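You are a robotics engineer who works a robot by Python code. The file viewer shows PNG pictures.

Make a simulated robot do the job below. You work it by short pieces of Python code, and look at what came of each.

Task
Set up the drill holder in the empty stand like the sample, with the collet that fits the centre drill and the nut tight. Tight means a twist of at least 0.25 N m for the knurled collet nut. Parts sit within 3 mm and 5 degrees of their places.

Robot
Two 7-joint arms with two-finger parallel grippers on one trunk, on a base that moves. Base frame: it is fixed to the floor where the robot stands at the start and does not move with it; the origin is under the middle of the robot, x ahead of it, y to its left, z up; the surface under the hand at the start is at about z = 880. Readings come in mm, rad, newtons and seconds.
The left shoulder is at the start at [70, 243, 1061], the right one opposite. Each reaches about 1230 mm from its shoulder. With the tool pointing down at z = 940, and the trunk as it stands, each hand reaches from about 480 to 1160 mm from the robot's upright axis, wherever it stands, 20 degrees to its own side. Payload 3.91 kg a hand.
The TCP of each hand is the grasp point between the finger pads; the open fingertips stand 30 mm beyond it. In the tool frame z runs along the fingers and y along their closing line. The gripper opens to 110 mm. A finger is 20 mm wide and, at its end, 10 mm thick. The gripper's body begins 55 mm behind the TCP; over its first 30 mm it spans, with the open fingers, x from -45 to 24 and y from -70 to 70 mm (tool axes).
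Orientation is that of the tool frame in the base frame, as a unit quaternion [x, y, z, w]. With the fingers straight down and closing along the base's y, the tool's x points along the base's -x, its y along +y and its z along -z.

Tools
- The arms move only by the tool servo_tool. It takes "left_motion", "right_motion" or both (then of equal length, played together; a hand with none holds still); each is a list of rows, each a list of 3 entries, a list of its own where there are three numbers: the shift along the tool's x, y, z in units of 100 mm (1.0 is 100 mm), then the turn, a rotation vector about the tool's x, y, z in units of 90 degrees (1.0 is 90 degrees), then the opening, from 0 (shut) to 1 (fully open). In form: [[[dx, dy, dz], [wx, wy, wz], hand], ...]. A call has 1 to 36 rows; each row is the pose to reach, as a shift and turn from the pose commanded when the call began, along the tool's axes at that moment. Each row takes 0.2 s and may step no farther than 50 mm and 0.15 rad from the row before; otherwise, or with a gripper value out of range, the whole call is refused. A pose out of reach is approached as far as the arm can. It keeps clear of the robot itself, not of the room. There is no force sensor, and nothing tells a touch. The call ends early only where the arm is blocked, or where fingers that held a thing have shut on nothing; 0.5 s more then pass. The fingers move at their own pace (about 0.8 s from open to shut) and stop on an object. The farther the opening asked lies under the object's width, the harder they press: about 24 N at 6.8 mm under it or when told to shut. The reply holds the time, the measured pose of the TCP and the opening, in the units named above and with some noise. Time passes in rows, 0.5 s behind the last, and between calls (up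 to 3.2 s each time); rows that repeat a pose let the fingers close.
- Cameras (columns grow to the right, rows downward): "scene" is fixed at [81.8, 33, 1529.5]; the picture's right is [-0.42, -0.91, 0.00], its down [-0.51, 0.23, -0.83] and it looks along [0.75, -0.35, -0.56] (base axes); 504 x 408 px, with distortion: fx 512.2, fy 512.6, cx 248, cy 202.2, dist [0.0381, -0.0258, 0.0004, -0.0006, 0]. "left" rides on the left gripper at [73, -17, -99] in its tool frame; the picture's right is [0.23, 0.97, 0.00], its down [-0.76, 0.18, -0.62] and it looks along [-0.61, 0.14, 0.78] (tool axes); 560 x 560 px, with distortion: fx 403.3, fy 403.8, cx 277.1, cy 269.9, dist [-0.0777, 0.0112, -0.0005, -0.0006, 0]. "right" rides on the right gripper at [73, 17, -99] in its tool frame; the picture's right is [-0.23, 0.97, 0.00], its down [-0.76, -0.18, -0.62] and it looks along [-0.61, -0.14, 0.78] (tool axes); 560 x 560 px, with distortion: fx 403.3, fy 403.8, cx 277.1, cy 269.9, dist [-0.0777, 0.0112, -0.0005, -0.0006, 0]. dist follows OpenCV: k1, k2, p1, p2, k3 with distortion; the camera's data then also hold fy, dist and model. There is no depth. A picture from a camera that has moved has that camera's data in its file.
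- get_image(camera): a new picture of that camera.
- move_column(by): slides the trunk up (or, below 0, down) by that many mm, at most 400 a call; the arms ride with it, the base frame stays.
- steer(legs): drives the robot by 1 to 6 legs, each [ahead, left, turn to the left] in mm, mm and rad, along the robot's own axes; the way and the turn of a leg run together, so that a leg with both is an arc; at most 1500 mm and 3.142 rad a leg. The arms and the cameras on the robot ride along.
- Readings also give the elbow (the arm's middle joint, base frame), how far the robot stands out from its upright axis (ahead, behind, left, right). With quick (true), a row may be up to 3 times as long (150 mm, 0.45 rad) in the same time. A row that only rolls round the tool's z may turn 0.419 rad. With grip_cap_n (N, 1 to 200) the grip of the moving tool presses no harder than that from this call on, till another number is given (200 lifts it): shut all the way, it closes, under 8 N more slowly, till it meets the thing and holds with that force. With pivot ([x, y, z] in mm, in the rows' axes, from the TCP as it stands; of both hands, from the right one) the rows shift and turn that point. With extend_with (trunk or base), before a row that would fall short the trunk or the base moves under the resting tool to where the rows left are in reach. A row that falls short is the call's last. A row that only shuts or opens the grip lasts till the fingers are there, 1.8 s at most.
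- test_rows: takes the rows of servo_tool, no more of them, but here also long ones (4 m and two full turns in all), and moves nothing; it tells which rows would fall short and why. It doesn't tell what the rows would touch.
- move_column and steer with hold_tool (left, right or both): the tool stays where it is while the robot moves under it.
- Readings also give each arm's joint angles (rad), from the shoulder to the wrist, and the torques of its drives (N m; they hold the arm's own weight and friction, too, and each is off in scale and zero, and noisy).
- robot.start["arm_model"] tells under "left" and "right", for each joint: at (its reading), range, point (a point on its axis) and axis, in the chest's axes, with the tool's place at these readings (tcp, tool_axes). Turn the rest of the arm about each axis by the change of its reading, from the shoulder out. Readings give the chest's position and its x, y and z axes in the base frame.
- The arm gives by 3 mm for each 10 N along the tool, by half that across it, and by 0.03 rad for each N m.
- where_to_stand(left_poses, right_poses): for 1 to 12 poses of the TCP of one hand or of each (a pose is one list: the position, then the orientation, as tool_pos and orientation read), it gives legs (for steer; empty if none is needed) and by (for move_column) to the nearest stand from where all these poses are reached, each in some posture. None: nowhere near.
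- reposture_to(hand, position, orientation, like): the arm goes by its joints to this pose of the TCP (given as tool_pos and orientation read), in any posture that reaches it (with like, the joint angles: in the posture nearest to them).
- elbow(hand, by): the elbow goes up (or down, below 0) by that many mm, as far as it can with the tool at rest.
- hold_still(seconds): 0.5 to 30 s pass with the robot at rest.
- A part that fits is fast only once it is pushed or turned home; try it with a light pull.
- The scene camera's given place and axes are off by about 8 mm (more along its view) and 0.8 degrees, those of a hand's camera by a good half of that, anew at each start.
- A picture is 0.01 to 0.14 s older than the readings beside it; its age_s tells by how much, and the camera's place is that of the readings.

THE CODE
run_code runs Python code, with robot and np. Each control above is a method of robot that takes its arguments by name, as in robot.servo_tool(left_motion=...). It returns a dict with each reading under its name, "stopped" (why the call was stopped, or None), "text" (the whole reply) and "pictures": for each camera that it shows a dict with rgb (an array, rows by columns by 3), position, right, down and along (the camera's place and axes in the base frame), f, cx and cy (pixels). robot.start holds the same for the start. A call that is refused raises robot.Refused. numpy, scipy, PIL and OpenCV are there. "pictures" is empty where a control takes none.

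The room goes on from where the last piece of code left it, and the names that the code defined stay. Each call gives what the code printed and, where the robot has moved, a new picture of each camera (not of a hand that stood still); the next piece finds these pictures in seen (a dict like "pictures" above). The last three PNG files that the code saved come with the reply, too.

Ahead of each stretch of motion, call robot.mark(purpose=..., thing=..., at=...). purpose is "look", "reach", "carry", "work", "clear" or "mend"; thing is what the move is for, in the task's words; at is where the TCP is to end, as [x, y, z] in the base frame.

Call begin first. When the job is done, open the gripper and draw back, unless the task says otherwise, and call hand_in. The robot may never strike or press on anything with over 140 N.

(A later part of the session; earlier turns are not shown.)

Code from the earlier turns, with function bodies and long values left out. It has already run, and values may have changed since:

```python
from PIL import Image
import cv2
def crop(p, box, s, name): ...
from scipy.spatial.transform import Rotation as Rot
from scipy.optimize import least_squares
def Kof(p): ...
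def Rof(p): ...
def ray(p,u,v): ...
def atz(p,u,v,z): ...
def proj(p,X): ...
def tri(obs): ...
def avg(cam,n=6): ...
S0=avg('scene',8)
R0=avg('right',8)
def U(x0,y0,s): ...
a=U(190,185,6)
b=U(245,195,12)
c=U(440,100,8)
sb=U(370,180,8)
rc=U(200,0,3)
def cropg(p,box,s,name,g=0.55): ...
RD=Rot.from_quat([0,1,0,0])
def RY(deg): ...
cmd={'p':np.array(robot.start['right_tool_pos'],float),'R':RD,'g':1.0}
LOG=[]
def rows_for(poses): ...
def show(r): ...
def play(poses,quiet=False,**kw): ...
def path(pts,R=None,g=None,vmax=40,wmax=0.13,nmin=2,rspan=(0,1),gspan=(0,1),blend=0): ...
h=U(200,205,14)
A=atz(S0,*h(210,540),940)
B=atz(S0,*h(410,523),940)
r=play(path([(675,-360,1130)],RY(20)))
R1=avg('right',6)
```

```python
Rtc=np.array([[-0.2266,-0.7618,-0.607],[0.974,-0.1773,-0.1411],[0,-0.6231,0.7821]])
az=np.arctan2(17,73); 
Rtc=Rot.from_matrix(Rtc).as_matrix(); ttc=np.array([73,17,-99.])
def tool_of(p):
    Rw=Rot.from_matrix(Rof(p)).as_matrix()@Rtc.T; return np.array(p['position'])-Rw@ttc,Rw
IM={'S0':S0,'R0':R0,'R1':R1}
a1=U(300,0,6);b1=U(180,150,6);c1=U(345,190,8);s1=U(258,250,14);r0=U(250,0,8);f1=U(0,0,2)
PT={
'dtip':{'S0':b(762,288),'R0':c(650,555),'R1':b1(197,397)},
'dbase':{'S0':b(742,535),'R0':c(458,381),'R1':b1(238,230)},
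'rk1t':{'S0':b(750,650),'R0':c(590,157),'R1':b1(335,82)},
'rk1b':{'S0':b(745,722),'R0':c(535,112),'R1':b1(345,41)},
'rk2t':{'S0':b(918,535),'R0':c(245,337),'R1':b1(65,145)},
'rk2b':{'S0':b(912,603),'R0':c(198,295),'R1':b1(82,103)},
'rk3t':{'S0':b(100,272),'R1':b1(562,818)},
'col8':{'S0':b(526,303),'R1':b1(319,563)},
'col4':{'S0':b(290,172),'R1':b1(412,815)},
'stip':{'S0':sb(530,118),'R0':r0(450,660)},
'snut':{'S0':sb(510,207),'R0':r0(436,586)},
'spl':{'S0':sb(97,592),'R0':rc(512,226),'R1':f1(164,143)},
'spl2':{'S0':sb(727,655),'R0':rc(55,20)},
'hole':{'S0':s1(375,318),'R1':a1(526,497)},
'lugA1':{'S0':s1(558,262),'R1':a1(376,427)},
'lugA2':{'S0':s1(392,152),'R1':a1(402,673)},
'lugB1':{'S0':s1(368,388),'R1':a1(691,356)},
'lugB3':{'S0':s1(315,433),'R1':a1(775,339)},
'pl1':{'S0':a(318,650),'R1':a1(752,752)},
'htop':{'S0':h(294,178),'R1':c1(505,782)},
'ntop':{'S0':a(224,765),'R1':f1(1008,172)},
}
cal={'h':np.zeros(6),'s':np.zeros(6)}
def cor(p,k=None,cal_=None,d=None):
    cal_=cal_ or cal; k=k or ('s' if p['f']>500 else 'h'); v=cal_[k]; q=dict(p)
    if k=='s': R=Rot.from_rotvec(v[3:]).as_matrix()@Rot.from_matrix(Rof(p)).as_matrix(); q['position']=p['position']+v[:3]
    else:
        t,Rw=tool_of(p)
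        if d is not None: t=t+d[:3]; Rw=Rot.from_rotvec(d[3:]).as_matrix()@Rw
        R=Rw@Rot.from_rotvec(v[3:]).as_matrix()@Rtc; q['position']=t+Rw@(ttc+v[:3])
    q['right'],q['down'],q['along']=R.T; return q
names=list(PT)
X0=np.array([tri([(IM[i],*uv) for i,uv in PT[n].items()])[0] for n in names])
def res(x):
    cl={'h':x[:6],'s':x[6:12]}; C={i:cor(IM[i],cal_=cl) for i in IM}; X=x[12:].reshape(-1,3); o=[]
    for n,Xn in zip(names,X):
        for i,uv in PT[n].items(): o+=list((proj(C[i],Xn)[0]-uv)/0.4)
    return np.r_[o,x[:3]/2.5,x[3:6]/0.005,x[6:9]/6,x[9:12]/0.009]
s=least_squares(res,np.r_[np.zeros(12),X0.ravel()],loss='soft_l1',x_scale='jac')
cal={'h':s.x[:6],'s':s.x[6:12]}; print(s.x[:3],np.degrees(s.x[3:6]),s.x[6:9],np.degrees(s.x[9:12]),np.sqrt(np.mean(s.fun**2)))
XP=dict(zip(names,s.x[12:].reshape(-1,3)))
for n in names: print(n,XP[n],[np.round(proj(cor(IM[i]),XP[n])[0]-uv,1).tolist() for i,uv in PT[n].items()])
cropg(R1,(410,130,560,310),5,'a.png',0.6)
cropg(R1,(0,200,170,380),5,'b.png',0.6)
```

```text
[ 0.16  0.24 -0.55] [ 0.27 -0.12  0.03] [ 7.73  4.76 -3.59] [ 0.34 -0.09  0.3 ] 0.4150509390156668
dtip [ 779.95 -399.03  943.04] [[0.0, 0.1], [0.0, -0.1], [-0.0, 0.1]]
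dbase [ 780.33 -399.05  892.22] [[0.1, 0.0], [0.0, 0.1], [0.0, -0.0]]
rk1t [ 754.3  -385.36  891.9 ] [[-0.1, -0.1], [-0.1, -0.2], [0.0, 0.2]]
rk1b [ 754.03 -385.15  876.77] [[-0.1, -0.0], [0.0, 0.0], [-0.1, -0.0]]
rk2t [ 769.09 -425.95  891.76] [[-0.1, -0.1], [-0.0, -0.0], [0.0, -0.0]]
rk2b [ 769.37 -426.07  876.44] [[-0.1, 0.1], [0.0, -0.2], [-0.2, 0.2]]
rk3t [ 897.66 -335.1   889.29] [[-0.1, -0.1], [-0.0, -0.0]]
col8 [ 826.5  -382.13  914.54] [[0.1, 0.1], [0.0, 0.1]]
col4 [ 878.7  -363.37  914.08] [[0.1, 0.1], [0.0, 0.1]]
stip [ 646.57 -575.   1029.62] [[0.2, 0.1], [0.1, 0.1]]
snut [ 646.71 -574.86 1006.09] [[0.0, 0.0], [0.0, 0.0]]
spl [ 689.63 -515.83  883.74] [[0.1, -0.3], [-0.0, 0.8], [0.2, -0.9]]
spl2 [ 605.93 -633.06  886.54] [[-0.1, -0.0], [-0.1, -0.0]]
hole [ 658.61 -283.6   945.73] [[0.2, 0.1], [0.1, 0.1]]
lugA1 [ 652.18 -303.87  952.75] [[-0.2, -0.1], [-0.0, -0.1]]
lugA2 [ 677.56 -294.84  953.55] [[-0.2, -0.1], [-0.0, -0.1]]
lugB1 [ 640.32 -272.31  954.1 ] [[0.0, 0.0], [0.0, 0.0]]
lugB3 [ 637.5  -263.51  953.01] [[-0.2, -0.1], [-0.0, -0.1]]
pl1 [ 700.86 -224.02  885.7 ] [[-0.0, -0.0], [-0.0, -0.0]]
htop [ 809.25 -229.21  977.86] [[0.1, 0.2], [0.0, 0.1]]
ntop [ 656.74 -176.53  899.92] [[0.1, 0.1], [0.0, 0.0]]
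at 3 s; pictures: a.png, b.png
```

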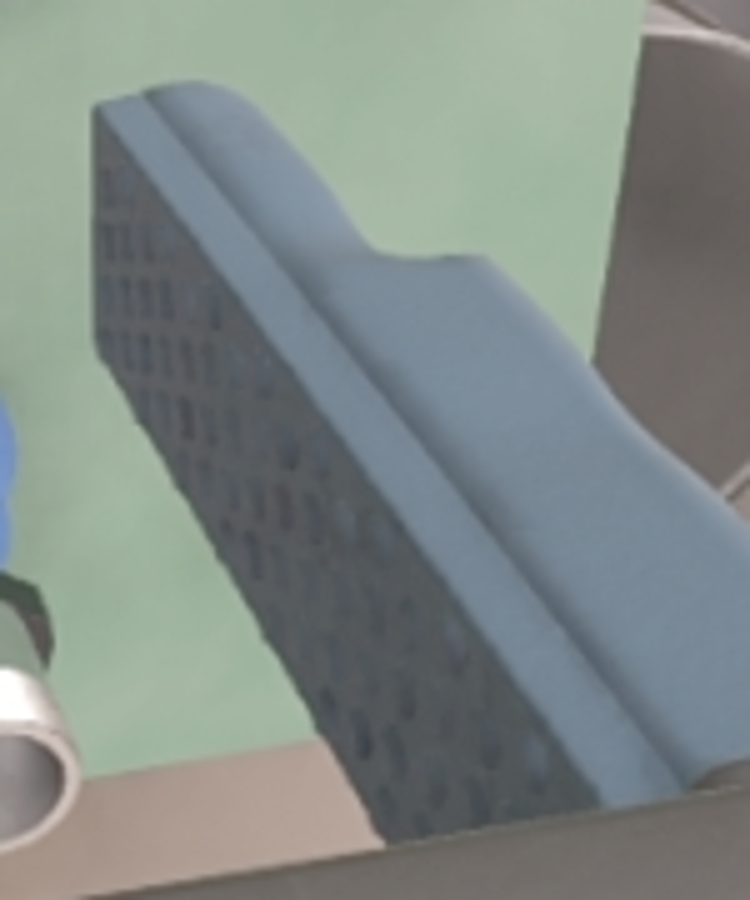

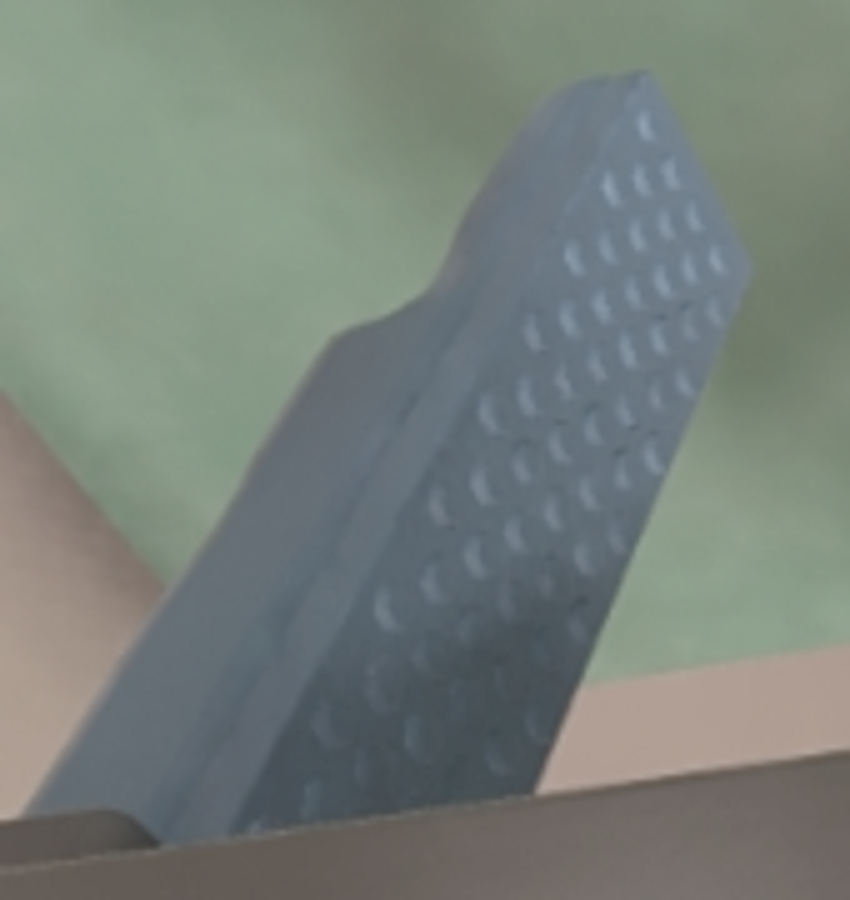

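```python
fa=U(410,130,5);fb=U(0,200,5)
def toolcam(cl=None):
    v=(cl or cal)['h']; q=dict(R1); R=Rot.from_rotvec(v[3:]).as_matrix()@Rtc; q['position']=ttc+v[:3]; q['right'],q['down'],q['along']=R.T; return q
from scipy.ndimage import map_coordinates, gaussian_filter
def edge_at(img,uv,n,w=2.5,sign=0):
    ts=np.arange(-w,w+1e-9,0.1); out=[];st=[]
    for p,d in zip(uv,n):
        P=p+ts[:,None]*d
        f=lambda Q:np.stack([map_coordinates(img[...,k],[Q[:,1],Q[:,0]],order=3,prefilter=False,mode='nearest') for k in range(3)],1)
        g=f(P+0.5*d)-f(P-0.5*d)
        m=np.linalg.norm(g,axis=1) if sign==0 else sign*g.sum(1)/1.73
        i=np.argmax(m); out.append(P[i]); st.append(m[i] if 0<i<len(ts)-1 else 0)
    return np.array(out),np.array(st)
def line_edge(p,A,B,lo=.12,hi=.88,N=20,w=2,sign=0):
    A=np.array(A);B=np.array(B);d=(B-A)/np.linalg.norm(B-A);n=np.array([-d[1],d[0]])
    uv=A+np.linspace(lo,hi,N)[:,None]*(B-A); e,st=edge_at(p['rgb'].astype(float),uv,[n]*N,w,sign); return e[st>3]
def fitl(e):
    m=e.mean(0);d=np.linalg.svd(e-m)[2][0];n=np.array([-d[1],d[0]]);return np.r_[n,-n@m]
def isect(l1,l2): x=np.cross(l1,l2);return x[:2]/x[2]
FE={'Rtip':line_edge(R1,fa(95,107),fa(95,350)),'Rnear':line_edge(R1,fa(95,107),fa(600,805)),'Rfar':line_edge(R1,fa(95,350),fa(385,845)),'Rend':line_edge(R1,fa(95,107),fa(142,93),.25,.8,6),
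'Ltip':line_edge(R1,fb(650,68),fb(755,262)),'Lfar':line_edge(R1,fb(755,262),fb(533,795)),'Lnear':line_edge(R0,fb(650,68),fb(228,835),.4,.95),'Lend':line_edge(R1,fb(650,68),fb(610,75),.25,.8,6)}
L={k:fitl(v) for k,v in FE.items()}
print({k:(len(v),round(float(np.std(np.c_[v,np.ones(len(v))]@L[k])),2)) for k,v in FE.items()})
FC={(10,55,30):isect(L['Rtip'],L['Rnear']),(-10,55,30):isect(L['Rtip'],L['Rfar']),(10,-55,30):isect(L['Ltip'],L['Lend']),(-10,-55,30):isect(L['Ltip'],L['Lfar'])}
print(isect(L['Rtip'],L['Rend']),isect(L['Ltip'],L['Lnear']))
for cl in [{'h':np.zeros(6)},cal]:
  T=toolcam(cl)
  for X,uv in FC.items():
    o,d=ray(T,*uv); print(X,uv,proj(T,X)[0],o+d*(X[1]-o[1])/d[1])
  for k,y in [('Rnear',55),('Rfar',55),('Lnear',-55),('Lfar',-55)]:
    print(k,[ (lambda o,d:o+d*(y-o[1])/d[1])(*ray(T,*FE[k][i])) for i in (0,-1)])
```

```text
{'Rtip': (20, 0.07), 'Rnear': (20, 0.17), 'Rfar': (20, 0.16), 'Rend': (6, 0.1), 'Ltip': (20, 0.09), 'Lfar': (19, 0.24), 'Lnear': (20, 0.18), 'Lend': (6, 0.09)}
[427.62 150.29] [128.69 211.83]
(10, 55, 30) [427.61 147.96] [428.92 153.82] [11.53 55.   31.43]
(-10, 55, 30) [427.96 197.83] [429.25 204.63] [-8.01 55.   31.58]
(10, -55, 30) [129.29 212.97] [127.87 217.38] [ 10.43 -55.    32.5 ]
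(-10, -55, 30) [150.29 252.54] [149.79 258.97] [ -8.82 -55.    32.81]
Rnear [array([11.01, 55.  , 17.13]), array([ 10.58,  55.  , -34.53])]
Rfar [array([-8.35, 55.  , 22.47]), array([ -8.81,  55.  , -17.14])]
Lnear [array([ 10.6 , -55.  ,  -4.29]), array([ 10.7 , -55.  , -37.29])]
Lfar [array([ -8.43, -55.  ,  24.42]), array([ -8.57, -55.  , -16.8 ])]
(10, 55, 30) [427.61 147.96] [429.65 152.66] [10.73 55.   32.33]
(-10, 55, 30) [427.96 197.83] [429.93 203.39] [-9.04 55.   32.48]
(10, -55, 30) [129.29 212.97] [129.53 215.61] [ 10.71 -55.    30.76]
(-10, -55, 30) [150.29 252.54] [151.28 257.09] [ -8.42 -55.    31.01]
Rnear [array([10.35, 55.  , 17.67]), array([ 10.43,  55.  , -34.87])]
Rfar [array([-9.27, 55.  , 23.14]), array([ -9.24,  55.  , -17.28])]
Lnear [array([ 10.8, -55. ,  -5.6]), array([ 10.84, -55.  , -38.37])]
Lfar [array([ -8.06, -55.  ,  22.73]), array([ -8.33, -55.  , -18.06])]
at 3 s; pictures: none, as the robot has not moved
```

```python
def circ(c,r,ang): ang=np.radians(ang); return np.c_[c[0]+r*np.cos(ang),c[1]+r*np.sin(ang),np.full(len(ang),c[2])]
def circ_edges(p,c,r,ang=None,w=2,sign=0,thr=5,shift=(0,0)):
    ang=np.arange(0,360,7.5) if ang is None else np.array(ang,float)
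    uv=proj(p,circ(c,r,ang))+shift; t=proj(p,circ(c,r,ang+1))+shift-uv; n=np.c_[t[:,1],-t[:,0]]; n/=np.linalg.norm(n,axis=1)[:,None]
    n*=np.sign(((uv-proj(p,c)-shift)*n).sum(1))[:,None]
    e,st=edge_at(p['rgb'].astype(float),uv,n,w,sign); return e[st>thr]
def norm_rays(p,uv):
    n=cv2.undistortPointsIter(np.array(uv,float).reshape(-1,1,2),Kof(p),np.array(p['dist']),None,None,(3,50,1e-9))[:,0]; return np.c_[n,np.ones(len(n))]
def backz(p,uv,z):
    d=norm_rays(p,uv)@Rof(p).T; return p['position']+d*((z-p['position'][2])/d[:,2])[:,None]
def fitcirc(p,uv,z,r=None):
    X=backz(p,uv,z)[:,:2]
    s=least_squares(lambda x:np.linalg.norm(X-x[:2],axis=1)-(x[2] if r is None else r),np.r_[X.mean(0),10],loss='cauchy',f_scale=0.2)
    return np.r_[s.x[:2],z],(s.x[2] if r is None else r),float(np.median(np.abs(s.fun)))
def findc(p,c,r,w=3,fixr=False,**k):
    c=np.array(c,float)
    for ww in (w,min(w,1.8),min(w,1.2)):
        e=circ_edges(p,c,r,w=ww,**k); c,r,m=fitcirc(p,e,c[2],r if fixr else None)
    return c,r,m,e
def overlay(p,box,s,name,pts=(),curves=(),g=0.65):
    im=(255*(p['rgb']/255.)**g).astype(np.uint8); im=Image.fromarray(im).crop(box); im=np.array(im.resize((im.width*s,im.height*s),Image.BICUBIC))
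    T=lambda uv:(((np.array(uv)+0.5-box[:2])*s-0.5)*16).round().astype(np.int32)
    for cv in curves: cv2.polylines(im,[T(proj(p,cv))],False,(0,255,255),1,cv2.LINE_AA,4)
    for e in pts:
        for q in T(e): cv2.circle(im,tuple(map(int,q)),28,(255,0,0),-1,cv2.LINE_AA,4)
    Image.fromarray(im).save(name)
A360=np.arange(0,361,5)
CI={}  # name: axis, z, r, obs
AX={'stand':XP['hole'][:2],'holder':XP['htop'][:2],'nut':XP['ntop'][:2],'col8':XP['col8'][:2],'col4':XP['col4'][:2],'samp':XP['snut'][:2],'cup':XP['htop'][:2]}
def addc(name,im,ax=None,z=None,r=None,c0=None,**k):
    if name not in CI: CI[name]={'ax':ax,'z':z,'r':r,'obs':{}}
    C=CI[name]; c,r,m,e=findc(cor(IM[im]),np.r_[AX[C['ax']] if c0 is None else c0,C['z']],C['r'],**k); C['obs'][im]=e
    print(name,im,c,round(r,2),round(m,2),len(e)); return e
E=[addc('st_top','R1','stand',946,31),addc('st_hole','R1','stand',945,13,sign=1,w=2),
addc('h_in','R1','holder',978,13,sign=1,w=2),addc('h_out','R1','holder',978,16,ang=np.arange(-50,115,6),sign=-1,w=2),
addc('n_hole','R1','nut',900,6.5,sign=1),addc('n_top','R1','nut',900,17,sign=-1),
addc('c8','R1','col8',914.3,11,w=1.5),addc('c4','R1','col4',914.3,11,w=1.5)]
overlay(cor(R1),(320,10,540,140),5,'a.png',E); overlay(cor(R1),(200,190,440,310),5,'b.png',E)
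E=[addc('s_hole','R0','samp',1006,6.5,w=1.5,sign=-1),addc('s_top','R0','samp',1006,16.5,sign=-1),addc('s_st','R0','samp',946,31,ang=np.arange(150,270,5)),addc('s_nut','R0','samp',1003,20,ang=np.r_[np.arange(20,80,5),np.arange(-75,-35,5)],sign=1)]
overlay(cor(R0),(250,0,360,120),8,'c.png',E)
```

```text
st_top R1 [ 659.08 -283.6   946.  ] 29.96 0.07 39
st_hole R1 [ 658.91 -283.73  945.  ] 12.82 0.07 44
h_in R1 [ 809.6  -229.19  978.  ] 12.72 0.01 48
h_out R1 [ 809.74 -229.08  978.  ] 15.03 0.04 28
n_hole R1 [ 656.83 -176.46  900.  ] 7.24 0.07 48
n_top R1 [ 656.81 -176.61  900.  ] 16.96 0.08 41
c8 R1 [ 827.43 -382.1   914.3 ] 10.84 0.1 48
c4 R1 [ 879.18 -363.45  914.3 ] 10.74 0.12 44
s_hole R0 [ 647.06 -574.8  1006.  ] 7.38 0.09 44
s_top R0 [ 647.15 -574.73 1006.  ] 17.01 0.05 48
s_st R0 [ 647.27 -574.74  946.  ] 29.93 0.07 24
s_nut R0 [ 646.69 -574.79 1003.  ] 20.76 0.01 20
at 3 s; pictures: a.png, b.png, c.png
```

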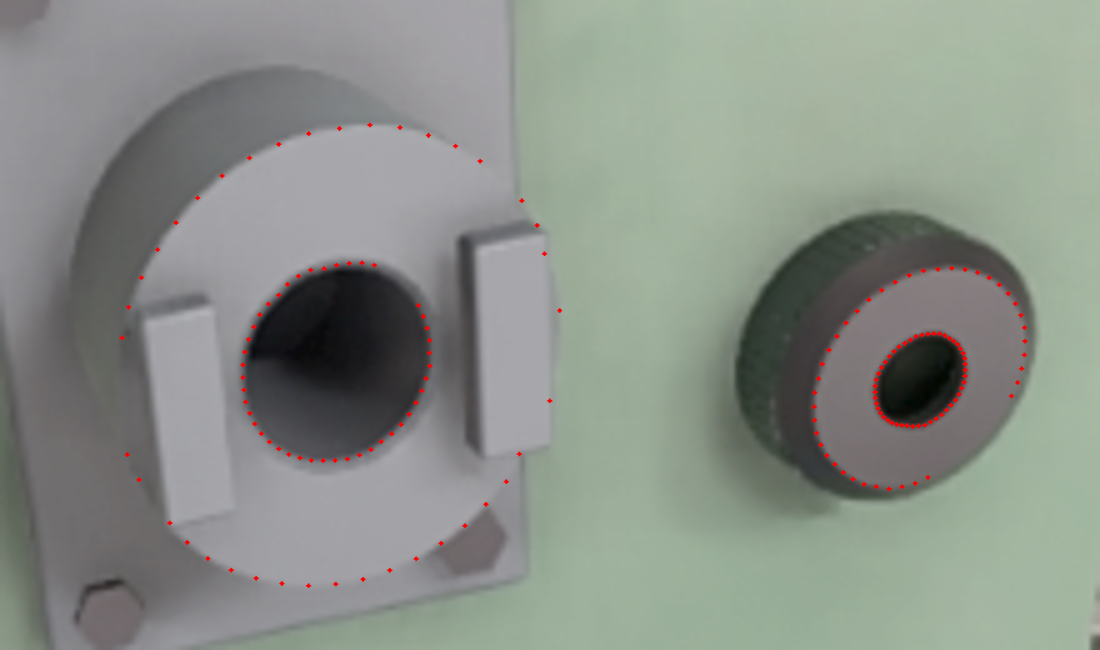

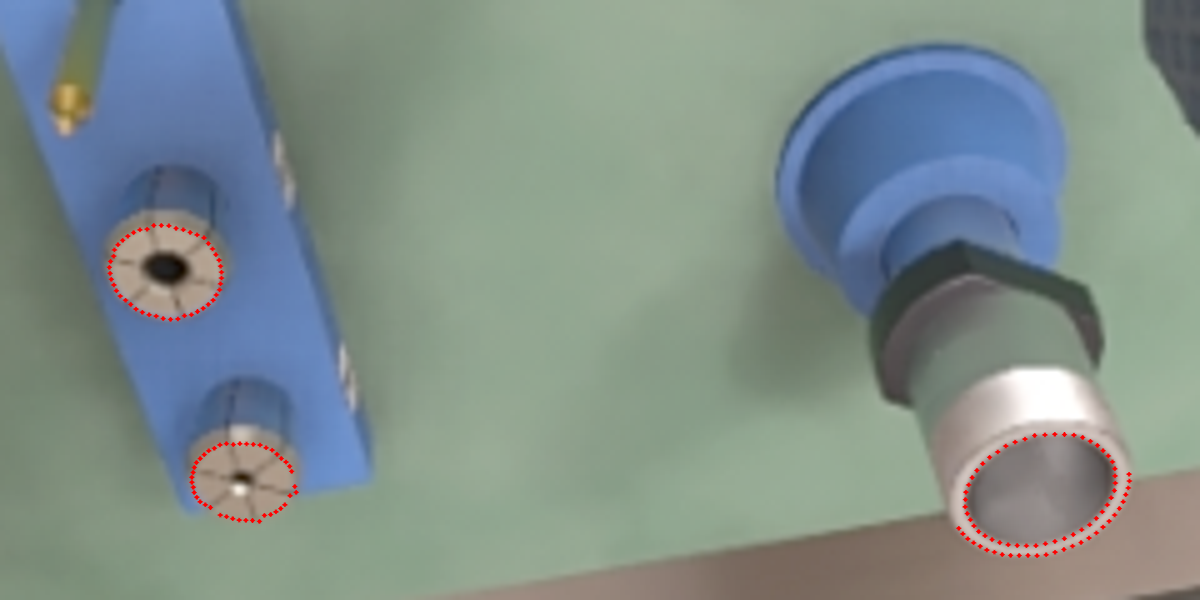

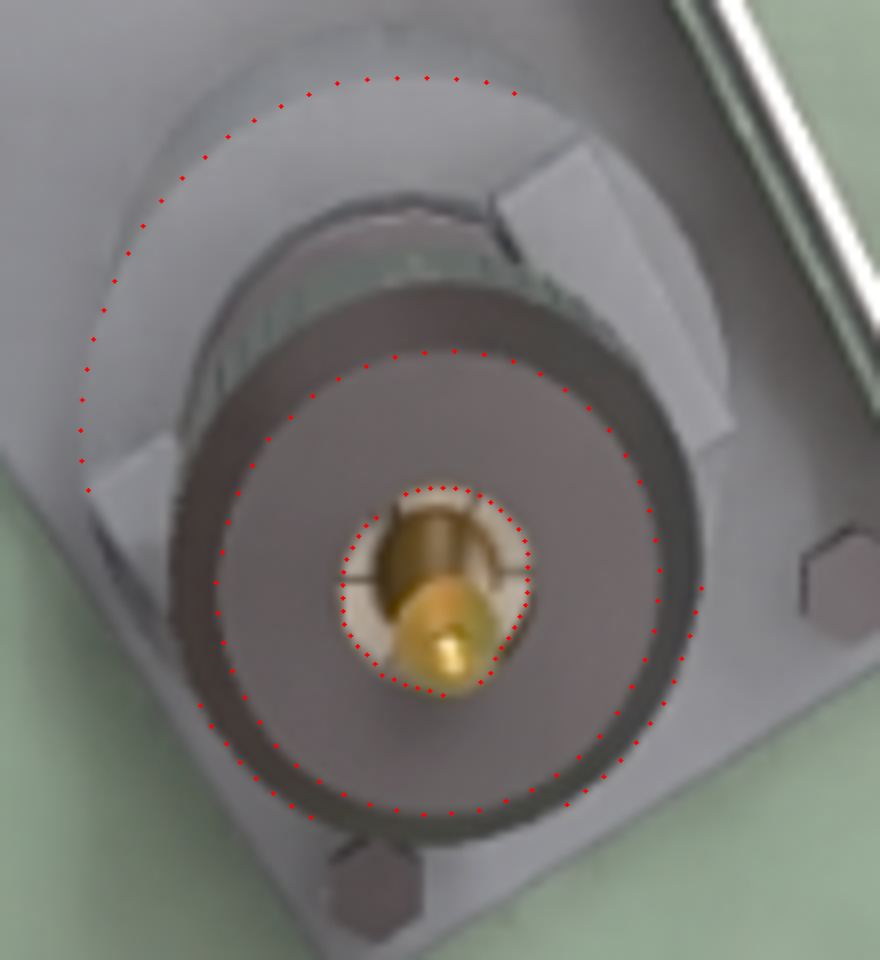

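```python
C=cor(R1)
for z in (944,947,950):
    A=atz(C,*c1(395,437),z);B=atz(C,*c1(600,512),z);print(A,B,np.degrees(np.arctan2(*(B-A)[1::-1])),np.linalg.norm(A[:2]-[809.6,-229.2]),np.linalg.norm(B[:2]-[809.6,-229.2]))
for z in (934,937,940):
    A=atz(C,*c1(374,381),z);B=atz(C,*c1(580,455),z);print(A,B,np.degrees(np.arctan2(*(B-A)[1::-1])),np.linalg.norm(A[:2]-[809.6,-229.2]),np.linalg.norm(B[:2]-[809.6,-229.2]))
def snap(name):
    p=robot.get_image(camera='right')['pictures']['right']; IM[name]=p; t,Rw=tool_of(p); p['cmd']=dict(cmd)
    p['scene']=robot.get_image(camera='scene')['pictures']['scene']
    print(name,'tcp(cam)',t,'off',t-cmd['p'],'rot off',(Rot.from_matrix(Rw)*cmd['R'].inv()).as_rotvec(degrees=True)); return p
off=tool_of(R1)[0]-cmd['p']; print(off)
robot.mark(purpose='reach',thing='drill holder',at=[810,-229,986])
r=play(path([np.array([809.6,-229.2,1075])-off,np.array([809.6,-229.2,1035])-off],RY(73),g=0.55,blend=40))
R2=snap('R2')
```

```text
[ 789.44 -239.62  944.  ] [ 796.61 -213.32  944.  ] 74.74108346800296 22.696553719642974 20.517461551551374
[ 787.46 -240.93  947.  ] [ 794.56 -214.9   947.  ] 74.7410834680029 25.051077362147986 20.75322637350675
[ 785.49 -242.23  950.  ] [ 792.52 -216.48  950.  ] 74.74108346800287 27.40774325565578 21.30267126454787
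[ 788.83 -239.92  934.  ] [ 795.86 -213.12  934.  ] 75.30803434546577 23.370547420038324 21.151342684136036
[ 786.93 -241.18  937.  ] [ 793.89 -214.65  937.  ] 75.30803434546571 25.639479481142605 21.41625917410392
[ 785.03 -242.44  940.  ] [ 791.91 -216.18  940.  ] 75.30803434546586 27.91040926296734 21.963237031053108
[-1.09  3.37  3.96]
t 5.8 stop None pos [809.7, -231.0, 1035.4] err [-0.99  1.57  4.36] roterr [-0.25 -0.04  0.17] w 60.2
   q [-0.85, 2.498, 0.864, 1.689, 2.101, -1.316, -0.501] tau [40.47, 15.26, 23.43, -12.19, -0.15, -0.01, 0.23] chest [12.2, -2.5, 1059.8]
R2 tcp(cam) [ 809.29 -229.9  1033.65] off [-1.41  2.67  2.61] rot off [-0.27 -0.08  0.05]
at 6 s; pictures: scene, right
```

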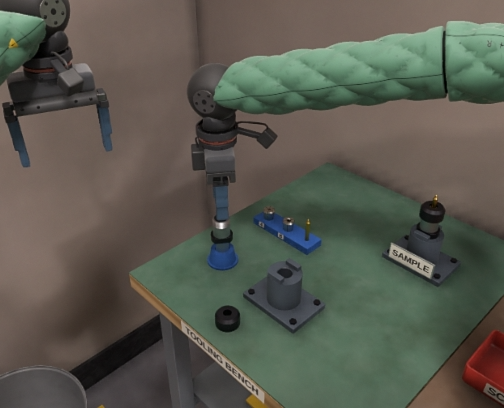

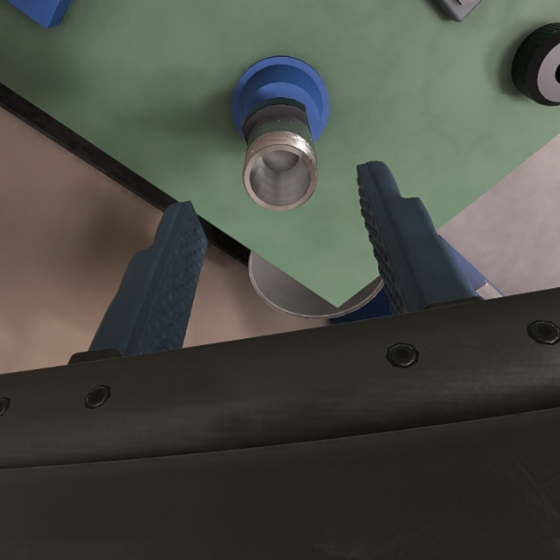

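```python
E=[addc('h_in','R2',sign=1,w=5),addc('h_out','R2',ang=np.arange(0,150,6),sign=0,w=5)]
overlay(cor(R2),(220,45,340,220),6,'a.png',E,g=0.55)
cropg(R2,(400,0,560,120),6,'b.png'); cropg(R2,(0,0,100,60),8,'c.png')
```

```text
h_in R2 [ 809.06 -229.44  978.  ] 12.81 0.05 44
h_out R2 [ 808.52 -229.76  978.  ] 15.51 0.07 24
at 6 s; pictures: a.png, b.png, c.png
```

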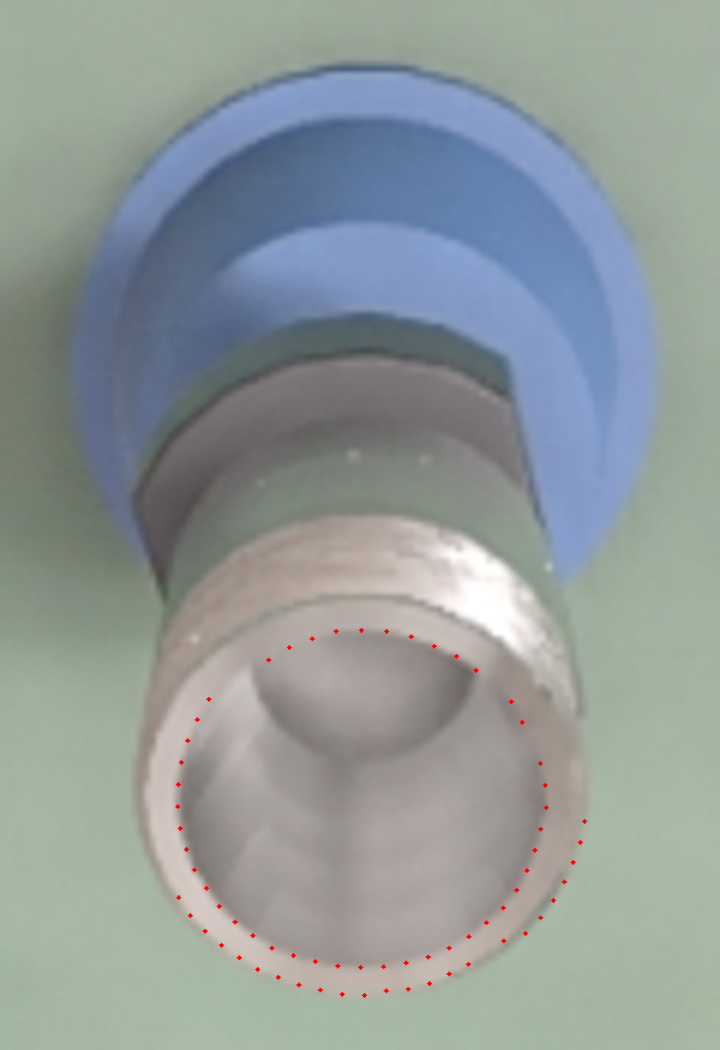

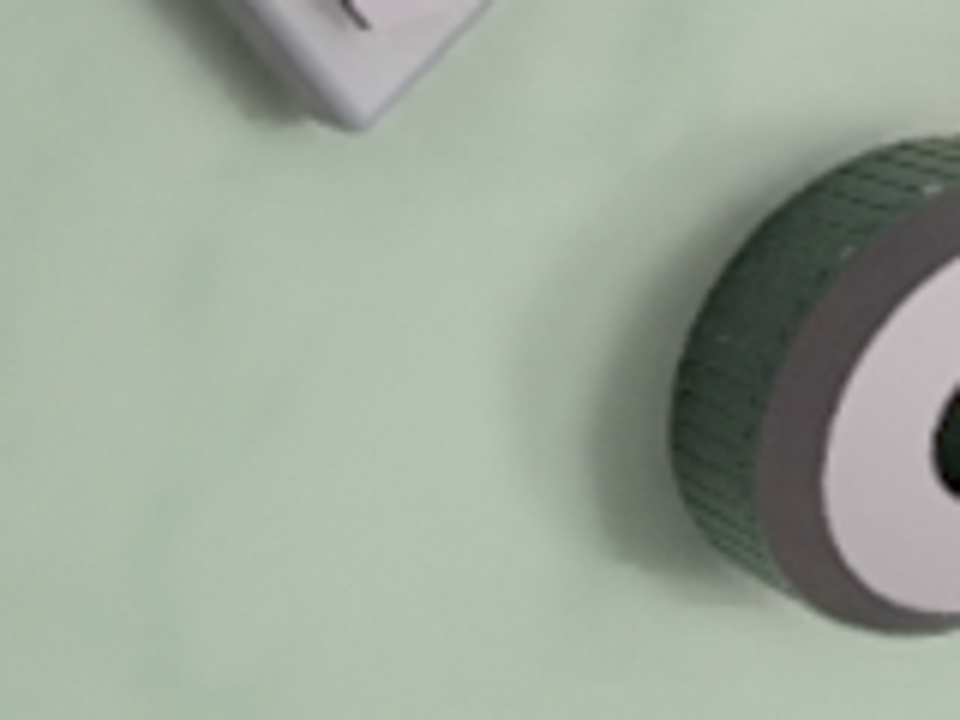

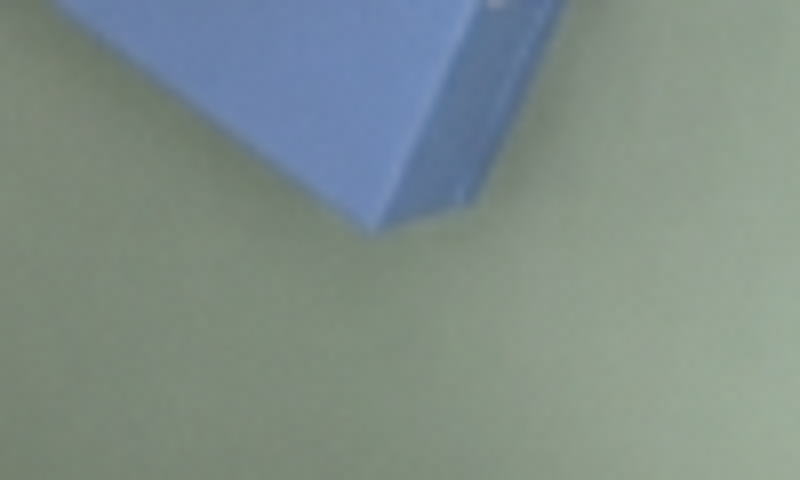

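```python
del CI['h_out']
a2=U(220,45,6)
PT['rk3t']['R2']=U(0,0,8)(372,236); PT['rk3b']={'S0':b(103,335),'R1':b1(568,775),'R2':U(0,0,8)(478,203)}
PT['flA']={'R1':c1(395,437),'R2':a2(516,398)}; PT['flAb']={'R1':c1(374,381),'R2':a2(510,355)}
PT['flC']={'R1':c1(257,640),'R2':a2(133,502)}
for k in ['spl','htop','pl1']: PT.pop(k,None)
E1=[addc('cup_b','R1','cup',879,28,ang=np.arange(110,290,5),w=3),addc('cup_t','R1','cup',914,19,ang=np.arange(130,270,5),w=3)]
E2=[addc('cup_b','R2',ang=np.arange(165,345,5),w=3),addc('cup_t','R2',ang=np.arange(190,300,5),w=3),addc('n_top','R2',ang=np.arange(-50,90,5),w=3,sign=-1)]
CI['n_top']['obs']['R2']=E2[2][E2[2][:,0]<557]
overlay(cor(R1),(345,190,440,310),6,'a.png',E1);overlay(cor(R2),(220,0,560,200),3,'b.png',E2)
FO=[]
def addfingers(p,w,which=('Rtip','Rnear','Ltip','Lfar')):
    T=toolcam(); out=[]
    for k in which:
        y=w/2*(1 if k[0]=='R' else -1)
        A,B={'tip':((9.7,y,30),(-9.7,y,30)),'near':((9.7,y,30),(9.7,y,-25)),'far':((-9.7,y,30),(-9.7,y,-15)),'end':((9.7,y,30),(9.7,y+3*np.sign(y),30))}[k[1:]]
        uv=proj(T,[A,B]); e=line_edge(p,uv[0],uv[1],w=2,N=6 if k[1:]=='end' else 20); FO.append((k,w,e)); out.append(e)
    return out
for k in FE: FO.append((k,110.1,FE[k]))
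fing=np.array([9.7,30,0.]); DP={}
def BA(sig_p=0.4,sig_r=0.0008,verbose=True):
    global cal,fing
    pn=list(PT); cn=list(CI); an=sorted({CI[c]['ax'] for c in cn}); hn=[i for i in IM if i[0]=='R' and (any(i in PT[n] for n in pn) or any(i in CI[c]['obs'] for c in cn))]
    for n in pn:
        if n not in XP: XP[n]=tri([(cor(IM[i]),*uv) for i,uv in PT[n].items()])[0]
    x0=np.r_[cal['h'],cal['s'],fing,np.ravel([DP.get(i,np.zeros(6)) for i in hn]),np.ravel([XP[n] for n in pn]),np.ravel([AX[n] for n in an]),np.ravel([[CI[c]['z'],CI[c]['r']] for c in cn])]
    cuts=np.cumsum([6,6,3,6*len(hn),3*len(pn),2*len(an)])
    NP={(n,i):norm_rays(IM[i],[uv])[0,:2] for n in pn for i,uv in PT[n].items()}
    NC={(c,i):norm_rays(IM[i],e) for c in cn for i,e in CI[c]['obs'].items()}
    NF=[norm_rays(R1,e) for k,w,e in FO]; z0=np.array([CI[c]['z'] for c in cn])
    def un(x):
        hh,ss,ff,dp,xp,ax,zr=np.split(x,cuts); return {'h':hh,'s':ss},ff,dict(zip(hn,dp.reshape(-1,6))),dict(zip(pn,xp.reshape(-1,3))),dict(zip(an,ax.reshape(-1,2))),dict(zip(cn,zr.reshape(-1,2)))
    def res(x,rep=False):
        cl,ff,dp,xp,ax,zr=un(x); C={i:cor(IM[i],cal_=cl,d=dp.get(i)) for i in hn+['S0']}; Rr={i:Rof(C[i]) for i in C}; o=[]
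        for (n,i),m in NP.items():
            c_=(xp[n]-C[i]['position'])@Rr[i]; o.append((c_[:2]/c_[2]-m)*C[i]['f']/0.35)
        for (c,i),m in NC.items():
            d=m@Rr[i].T; O=C[i]['position']; t=(zr[c][0]-O[2])/d[:,2]; X=O[:2]+d[:,:2]*t[:,None]
            e=(np.linalg.norm(X-ax[CI[c]['ax']],axis=1)-zr[c][1])/t*C[i]['f']; o.append(e/0.6)
            if rep and np.median(np.abs(e))>0.25: print('  res',c,i,round(float(np.median(np.abs(e))),2))
        T=toolcam(cl); RT=Rof(T)
        for (k,w,e),m in zip(FO,NF):
            y=(w/2+ff[2])*(1 if k[0]=='R' else -1)
            A,D={'tip':((0,y,ff[1]),(1,0,0)),'near':((ff[0],y,0),(0,0,1)),'far':((-ff[0],y,0),(0,0,1)),'end':((ff[0],y,ff[1]),(0,1,0))}[k[1:]]
            l=np.cross(A-T['position'],D)@RT; e=m@l/np.linalg.norm(l[:2])*403; o.append(e/1.3)
            if rep and abs(np.median(e))>0.4: print('  fres',k,w,round(float(np.median(e)),2))
        o+=[cl['h'][:3]/2.5,cl['h'][3:]/0.005,cl['s'][:3]/6,cl['s'][3:]/0.009,(ff-[10,30,0])/[0.5,0.5,0.3],(np.array([zr[c][0] for c in cn])-z0)/5]
        o+=[dp[i]/np.r_[[sig_p]*3,[sig_r]*3] for i in hn]
        return np.concatenate(o)
    s=least_squares(res,x0,loss='soft_l1',x_scale='jac',max_nfev=25)
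    cal,fing,dp,xp,ax,zr=un(s.x); DP.update(dp); XP.update(xp); AX.update(ax)
    for c in cn: CI[c]['z'],CI[c]['r']=zr[c]
    sd=np.sqrt(np.diag(np.linalg.inv(s.jac.T@s.jac)))
    print('hand',cal['h'][:3],np.degrees(cal['h'][3:]),'sd',sd[:3],np.degrees(sd[3:6]),'fing',fing)
    if verbose:
        res(s.x,True); print({i:(dp[i][:3].round(2).tolist(),np.degrees(dp[i][3:]).round(2).tolist()) for i in hn}); print(ax); print(zr); print(xp)
def CC(i): return cor(IM[i],d=DP.get(i))
BA()
E=addfingers(R2,60.2,('Rnear','Ltip','Lfar','Rend','Lend')); overlay(R2,(140,140,440,360),4,'c.png',E)
BA()
```

```text
cup_b R1 [ 810.36 -228.73  879.  ] 29.95 0.08 36
cup_t R1 [ 805.19 -232.09  914.  ] 13.65 0.09 28
cup_b R2 [ 809.27 -228.79  879.  ] 30.08 0.06 36
cup_t R2 [-2449.75 -7921.1    914.  ] 8333.48 0.07 8
n_top R2 [ 655.98 -176.42  900.  ] 17.23 0.04 26
hand [-1.13  0.33 -2.39] [ 0.22  0.18 -0.02] sd [0.37 0.3  0.8 ] [0.07 0.08 0.09] fing [ 9.65 30.14  0.04]
  res cup_t R1 0.89
  res cup_t R2 0.57
{'R0': ([-0.02, 0.03, -0.01], [-0.0, 0.0, 0.0]), 'R1': ([-0.17, 0.02, 0.05], [0.0, -0.0, 0.01]), 'R2': ([0.17, -0.06, -0.09], [-0.02, -0.01, -0.0])}
{'col4': array([ 878.96, -362.89]), 'col8': array([ 827.36, -381.65]), 'cup': array([ 809.  , -228.99]), 'holder': array([ 809.31, -228.59]), 'nut': array([ 655.96, -176.14]), 'samp': array([ 647.1, -574.4]), 'stand': array([ 658.72, -282.92])}
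{'st_top': array([946.3 ,  30.05]), 'st_hole': array([944.7 ,  12.91]), 'h_in': array([978.53,  12.82]), 'n_hole': array([901.33,   7.24]), 'n_top': array([900.92,  16.92]), 'c8': array([914.3 ,  10.86]), 'c4': array([914.3 ,  10.73]), 's_hole': array([1006.57,    7.35]), 's_top': array([1007.27,   17.02]), 's_st': array([945.2 ,  29.96]), 's_nut': array([1002.18,   20.92]), 'cup_b': array([881.06,  29.99]), 'cup_t': array([919.08,  21.21])}
{'dtip': array([ 779.29, -398.57,  944.26]), 'dbase': array([ 779.34, -398.61,  893.64]), 'rk1t': array([ 753.36, -384.95,  893.4 ]), 'rk1b': array([ 752.99, -384.74,  878.33]), 'rk2t': array([ 768.16, -425.48,  893.2 ]), 'rk2b': array([ 768.36, -425.61,  877.9 ]), 'rk3t': array([ 895.64, -334.63,  891.07]), 'col8': array([ 825.33, -381.63,  916.06]), 'col4': array([ 877.04, -362.85,  915.75]), 'stip': array([ 646.77, -574.63, 1030.33]), 'snut': array([ 646.75, -574.48, 1006.88]), 'spl2': array([ 605.31, -632.64,  887.73]), 'hole': array([ 658.1 , -283.22,  947.04]), 'lugA1': array([ 651.76, -303.47,  953.97]), 'lugA2': array([ 677.11, -294.45,  954.78]), 'lugB1': array([ 639.84, -271.91,  955.42]), 'lugB3': array([ 637.  , -263.11,  954.36]), 'ntop': array([ 655.83, -176.35,  901.59]), 'rk3b': array([ 892.97, -333.79,  880.28]), 'flA': array([ 790.1 , -238.09,  942.82]), 'flAb': array([ 789.93, -238.27,  932.  ]), 'flC': array([ 820.66, -245.76,  941.97])}
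hand [-1.    0.67 -2.87] [0.26 0.2  0.07] sd [0.26 0.26 0.66] [0.07 0.08 0.08] fing [ 9.62 30.09  0.23]
  res cup_t R1 0.9
  res cup_t R2 0.56
  fres Rnear 110.1 0.48
  fres Rnear 60.2 -0.68
  fres Lfar 60.2 -0.44
{'R0': ([-0.08, 0.06, -0.01], [0.0, 0.0, 0.01]), 'R1': ([-0.1, 0.06, 0.1], [0.0, -0.01, 0.01]), 'R2': ([0.17, -0.14, -0.09], [-0.01, -0.01, -0.0])}
{'col4': array([ 879.2 , -363.26]), 'col8': array([ 827.5 , -381.97]), 'cup': array([ 808.85, -229.36]), 'holder': array([ 809.08, -228.95]), 'nut': array([ 656.01, -176.29]), 'samp': array([ 646.87, -574.3 ]), 'stand': array([ 658.74, -282.81])}
{'st_top': array([946.3 ,  30.09]), 'st_hole': array([944.7 ,  12.93]), 'h_in': array([979.22,  12.8 ]), 'n_hole': array([901.89,   7.23]), 'n_top': array([901.46,  16.91]), 'c8': array([914.3 ,  10.87]), 'c4': array([914.3 ,  10.75]), 's_hole': array([1006.63,    7.36]), 's_top': array([1007.33,   17.04]), 's_st': array([945.19,  30.04]), 's_nut': array([1002.08,   20.98]), 'cup_b': array([881.71,  29.96]), 'cup_t': array([919.73,  21.18])}
{'dtip': array([ 779.12, -398.79,  944.68]), 'dbase': array([ 779.15, -398.86,  894.08]), 'rk1t': array([ 753.19, -385.16,  893.83]), 'rk1b': array([ 752.82, -384.97,  878.77]), 'rk2t': array([ 767.92, -425.72,  893.68]), 'rk2b': array([ 768.12, -425.85,  878.39]), 'rk3t': array([ 895.33, -335.07,  891.69]), 'col8': array([ 825.14, -381.92,  916.54]), 'col4': array([ 876.85, -363.22,  916.24]), 'stip': array([ 646.44, -574.52, 1030.84]), 'snut': array([ 646.42, -574.38, 1007.4 ]), 'spl2': array([ 604.85, -632.53,  888.37]), 'hole': array([ 658.01, -283.26,  947.57]), 'lugA1': array([ 651.64, -303.48,  954.51]), 'lugA2': array([ 677. , -294.5,  955.3]), 'lugB1': array([ 639.77, -271.92,  955.95]), 'lugB3': array([ 636.94, -263.12,  954.88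]), 'ntop': array([ 655.88, -176.49,  902.11]), 'rk3b': array([ 892.68, -334.23,  880.86]), 'flA': array([ 789.91, -238.41,  943.51]), 'flAb': array([ 789.75, -238.59,  932.68]), 'flC': array([ 820.42, -246.11,  942.66])}
at 6 s; pictures: a.png, b.png, c.png
```

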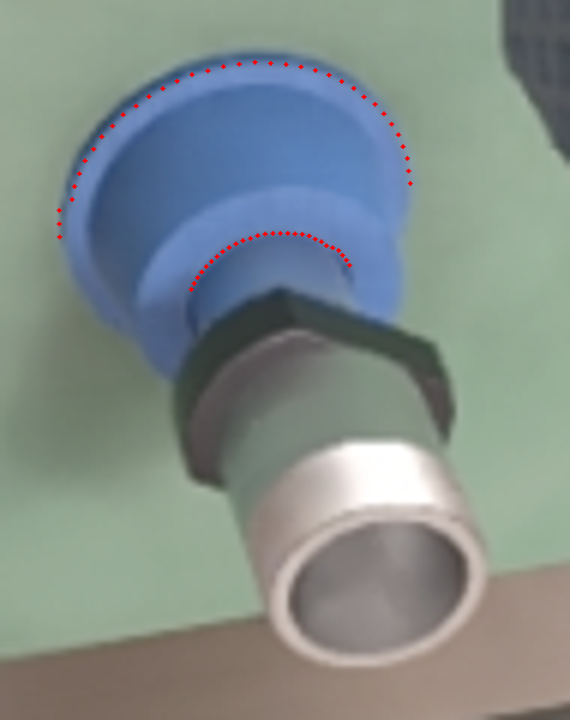

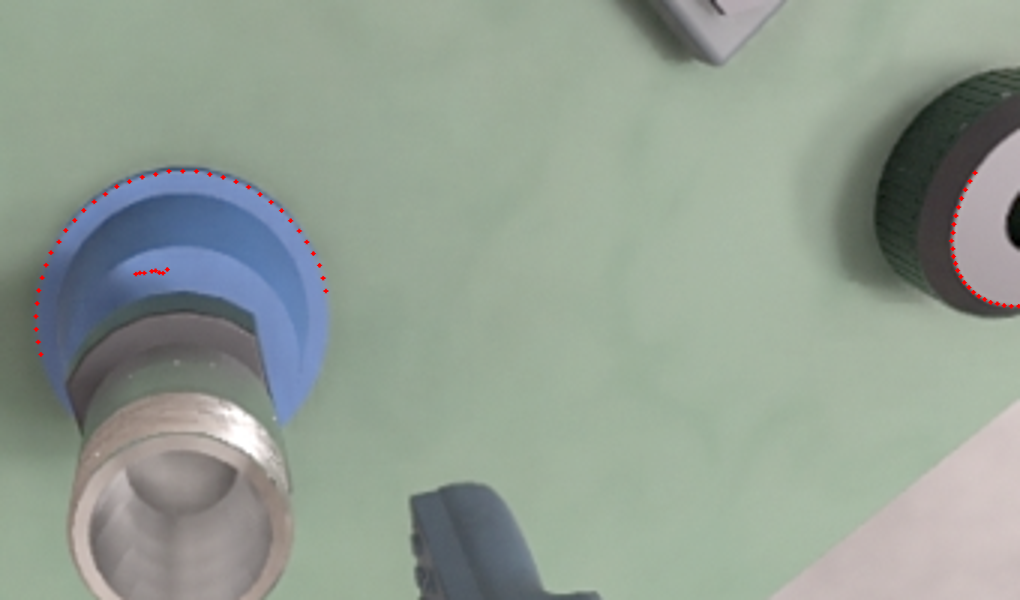

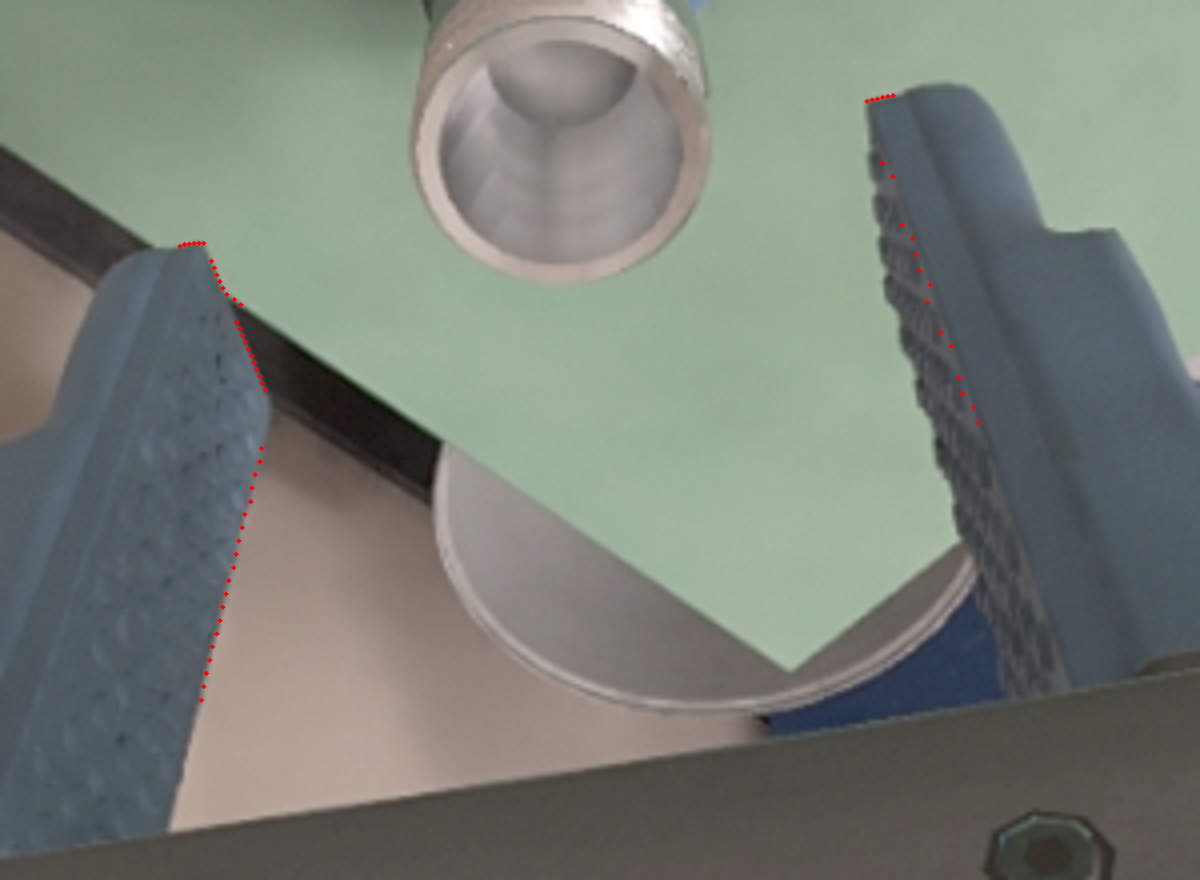

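```python
del CI['cup_t']; FO[:]=[f for f in FO if not(f[0]=='Rnear' and f[1]<100)]
CI['st_top']['z']=CI['s_st']['z']=948;CI['st_hole']['z']=946.5;CI['c8']['z']=CI['c4']['z']=916.5
BA()
off=tool_of(R2)[0]-cmd['p']
tgt=np.r_[AX['holder'],985]
robot.mark(purpose='reach',thing='drill holder',at=tgt.round().tolist())
ps=path([tgt-off],RY(75),g=0.42,vmax=22); ps+=[(ps[-1][0],ps[-1][1],0.0)]
r=play(ps)
R3=snap('R3')
def incam(p,c,r,**k):
    T=toolcam(); T['rgb']=p['rgb']; return findc(T,c,r,**k)
c_,r_,m,e=incam(R3,[0,0,6],12.8,w=5,sign=1); print(c_,r_,m)
overlay(R3,(200,60,380,320),4,'a.png',[e])
```

```text
hand [-0.6   0.54 -3.35] [0.22 0.16 0.02] sd [0.32 0.26 0.73] [0.07 0.08 0.08] fing [ 9.68 30.1   0.46]
{'R0': ([-0.04, 0.01, -0.03], [-0.01, 0.0, 0.0]), 'R1': ([-0.03, -0.1, 0.04], [0.01, 0.0, 0.0]), 'R2': ([0.05, 0.07, -0.02], [-0.01, -0.01, -0.0])}
{'col4': array([ 877.65, -363.15]), 'col8': array([ 826.2, -381.8]), 'cup': array([ 808.6 , -229.15]), 'holder': array([ 808.83, -228.97]), 'nut': array([ 655.72, -176.41]), 'samp': array([ 646.68, -574.27]), 'stand': array([ 658.3 , -283.24])}
{'st_top': array([948.05,  29.97]), 'st_hole': array([946.45,  12.88]), 'h_in': array([979.86,  12.8 ]), 'n_hole': array([902.66,   7.23]), 'n_top': array([902.24,  16.91]), 'c8': array([916.5 ,  10.82]), 'c4': array([916.5 ,  10.69]), 's_hole': array([1007.33,    7.35]), 's_top': array([1008.03,   17.03]), 's_st': array([946.23,  29.98]), 's_nut': array([1002.73,   20.98]), 'cup_b': array([882.32,  30.02])}
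{'dtip': array([ 778.75, -398.71,  945.59]), 'dbase': array([ 778.83, -398.74,  895.  ]), 'rk1t': array([ 752.89, -385.08,  894.75]), 'rk1b': array([ 752.53, -384.88,  879.68]), 'rk2t': array([ 767.65, -425.59,  894.55]), 'rk2b': array([ 767.86, -425.71,  879.26]), 'rk3t': array([ 895.02, -334.85,  892.45]), 'col8': array([ 824.82, -381.82,  917.36]), 'col4': array([ 876.52, -363.1 ,  917.04]), 'stip': array([ 646.24, -574.5 , 1031.55]), 'snut': array([ 646.23, -574.35, 1008.12]), 'spl2': array([ 604.85, -632.45,  889.06]), 'hole': array([ 657.77, -283.4 ,  948.31]), 'lugA1': array([ 651.42, -303.63,  955.23]), 'lugA2': array([ 676.76, -294.64,  956.04]), 'lugB1': array([ 639.54, -272.09,  956.68]), 'lugB3': array([ 636.71, -263.3 ,  955.61]), 'ntop': array([ 655.59, -176.62,  902.9 ]), 'rk3b': array([ 892.42, -334.02,  881.53]), 'flA': array([ 789.67, -238.41,  944.16]), 'flAb': array([ 789.5 , -238.58,  933.35]), 'flC': array([ 820.16, -246.09,  943.35])}
t 7.6 stop None pos [808.8, -229.6, 987.3] err [-1.44  2.04  4.91] roterr [-0.07  0.09 -0.27] w 31.8
   q [-0.895, 2.496, 0.845, 1.716, 2.065, -1.253, -0.511] tau [38.13, 14.26, 23.0, -10.51, 0.36, -0.23, 0.33] chest [12.1, -2.4, 1059.9]
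R3 tcp(cam) [ 807.88 -228.56  985.18] off [-2.36  3.08  2.78] rot off [ 0.03  0.09 -0.2 ]
[-0.51 -0.31  6.  ] 12.902255976178768 0.03377893460461312
at 8 s; pictures: scene, right, a.png
```

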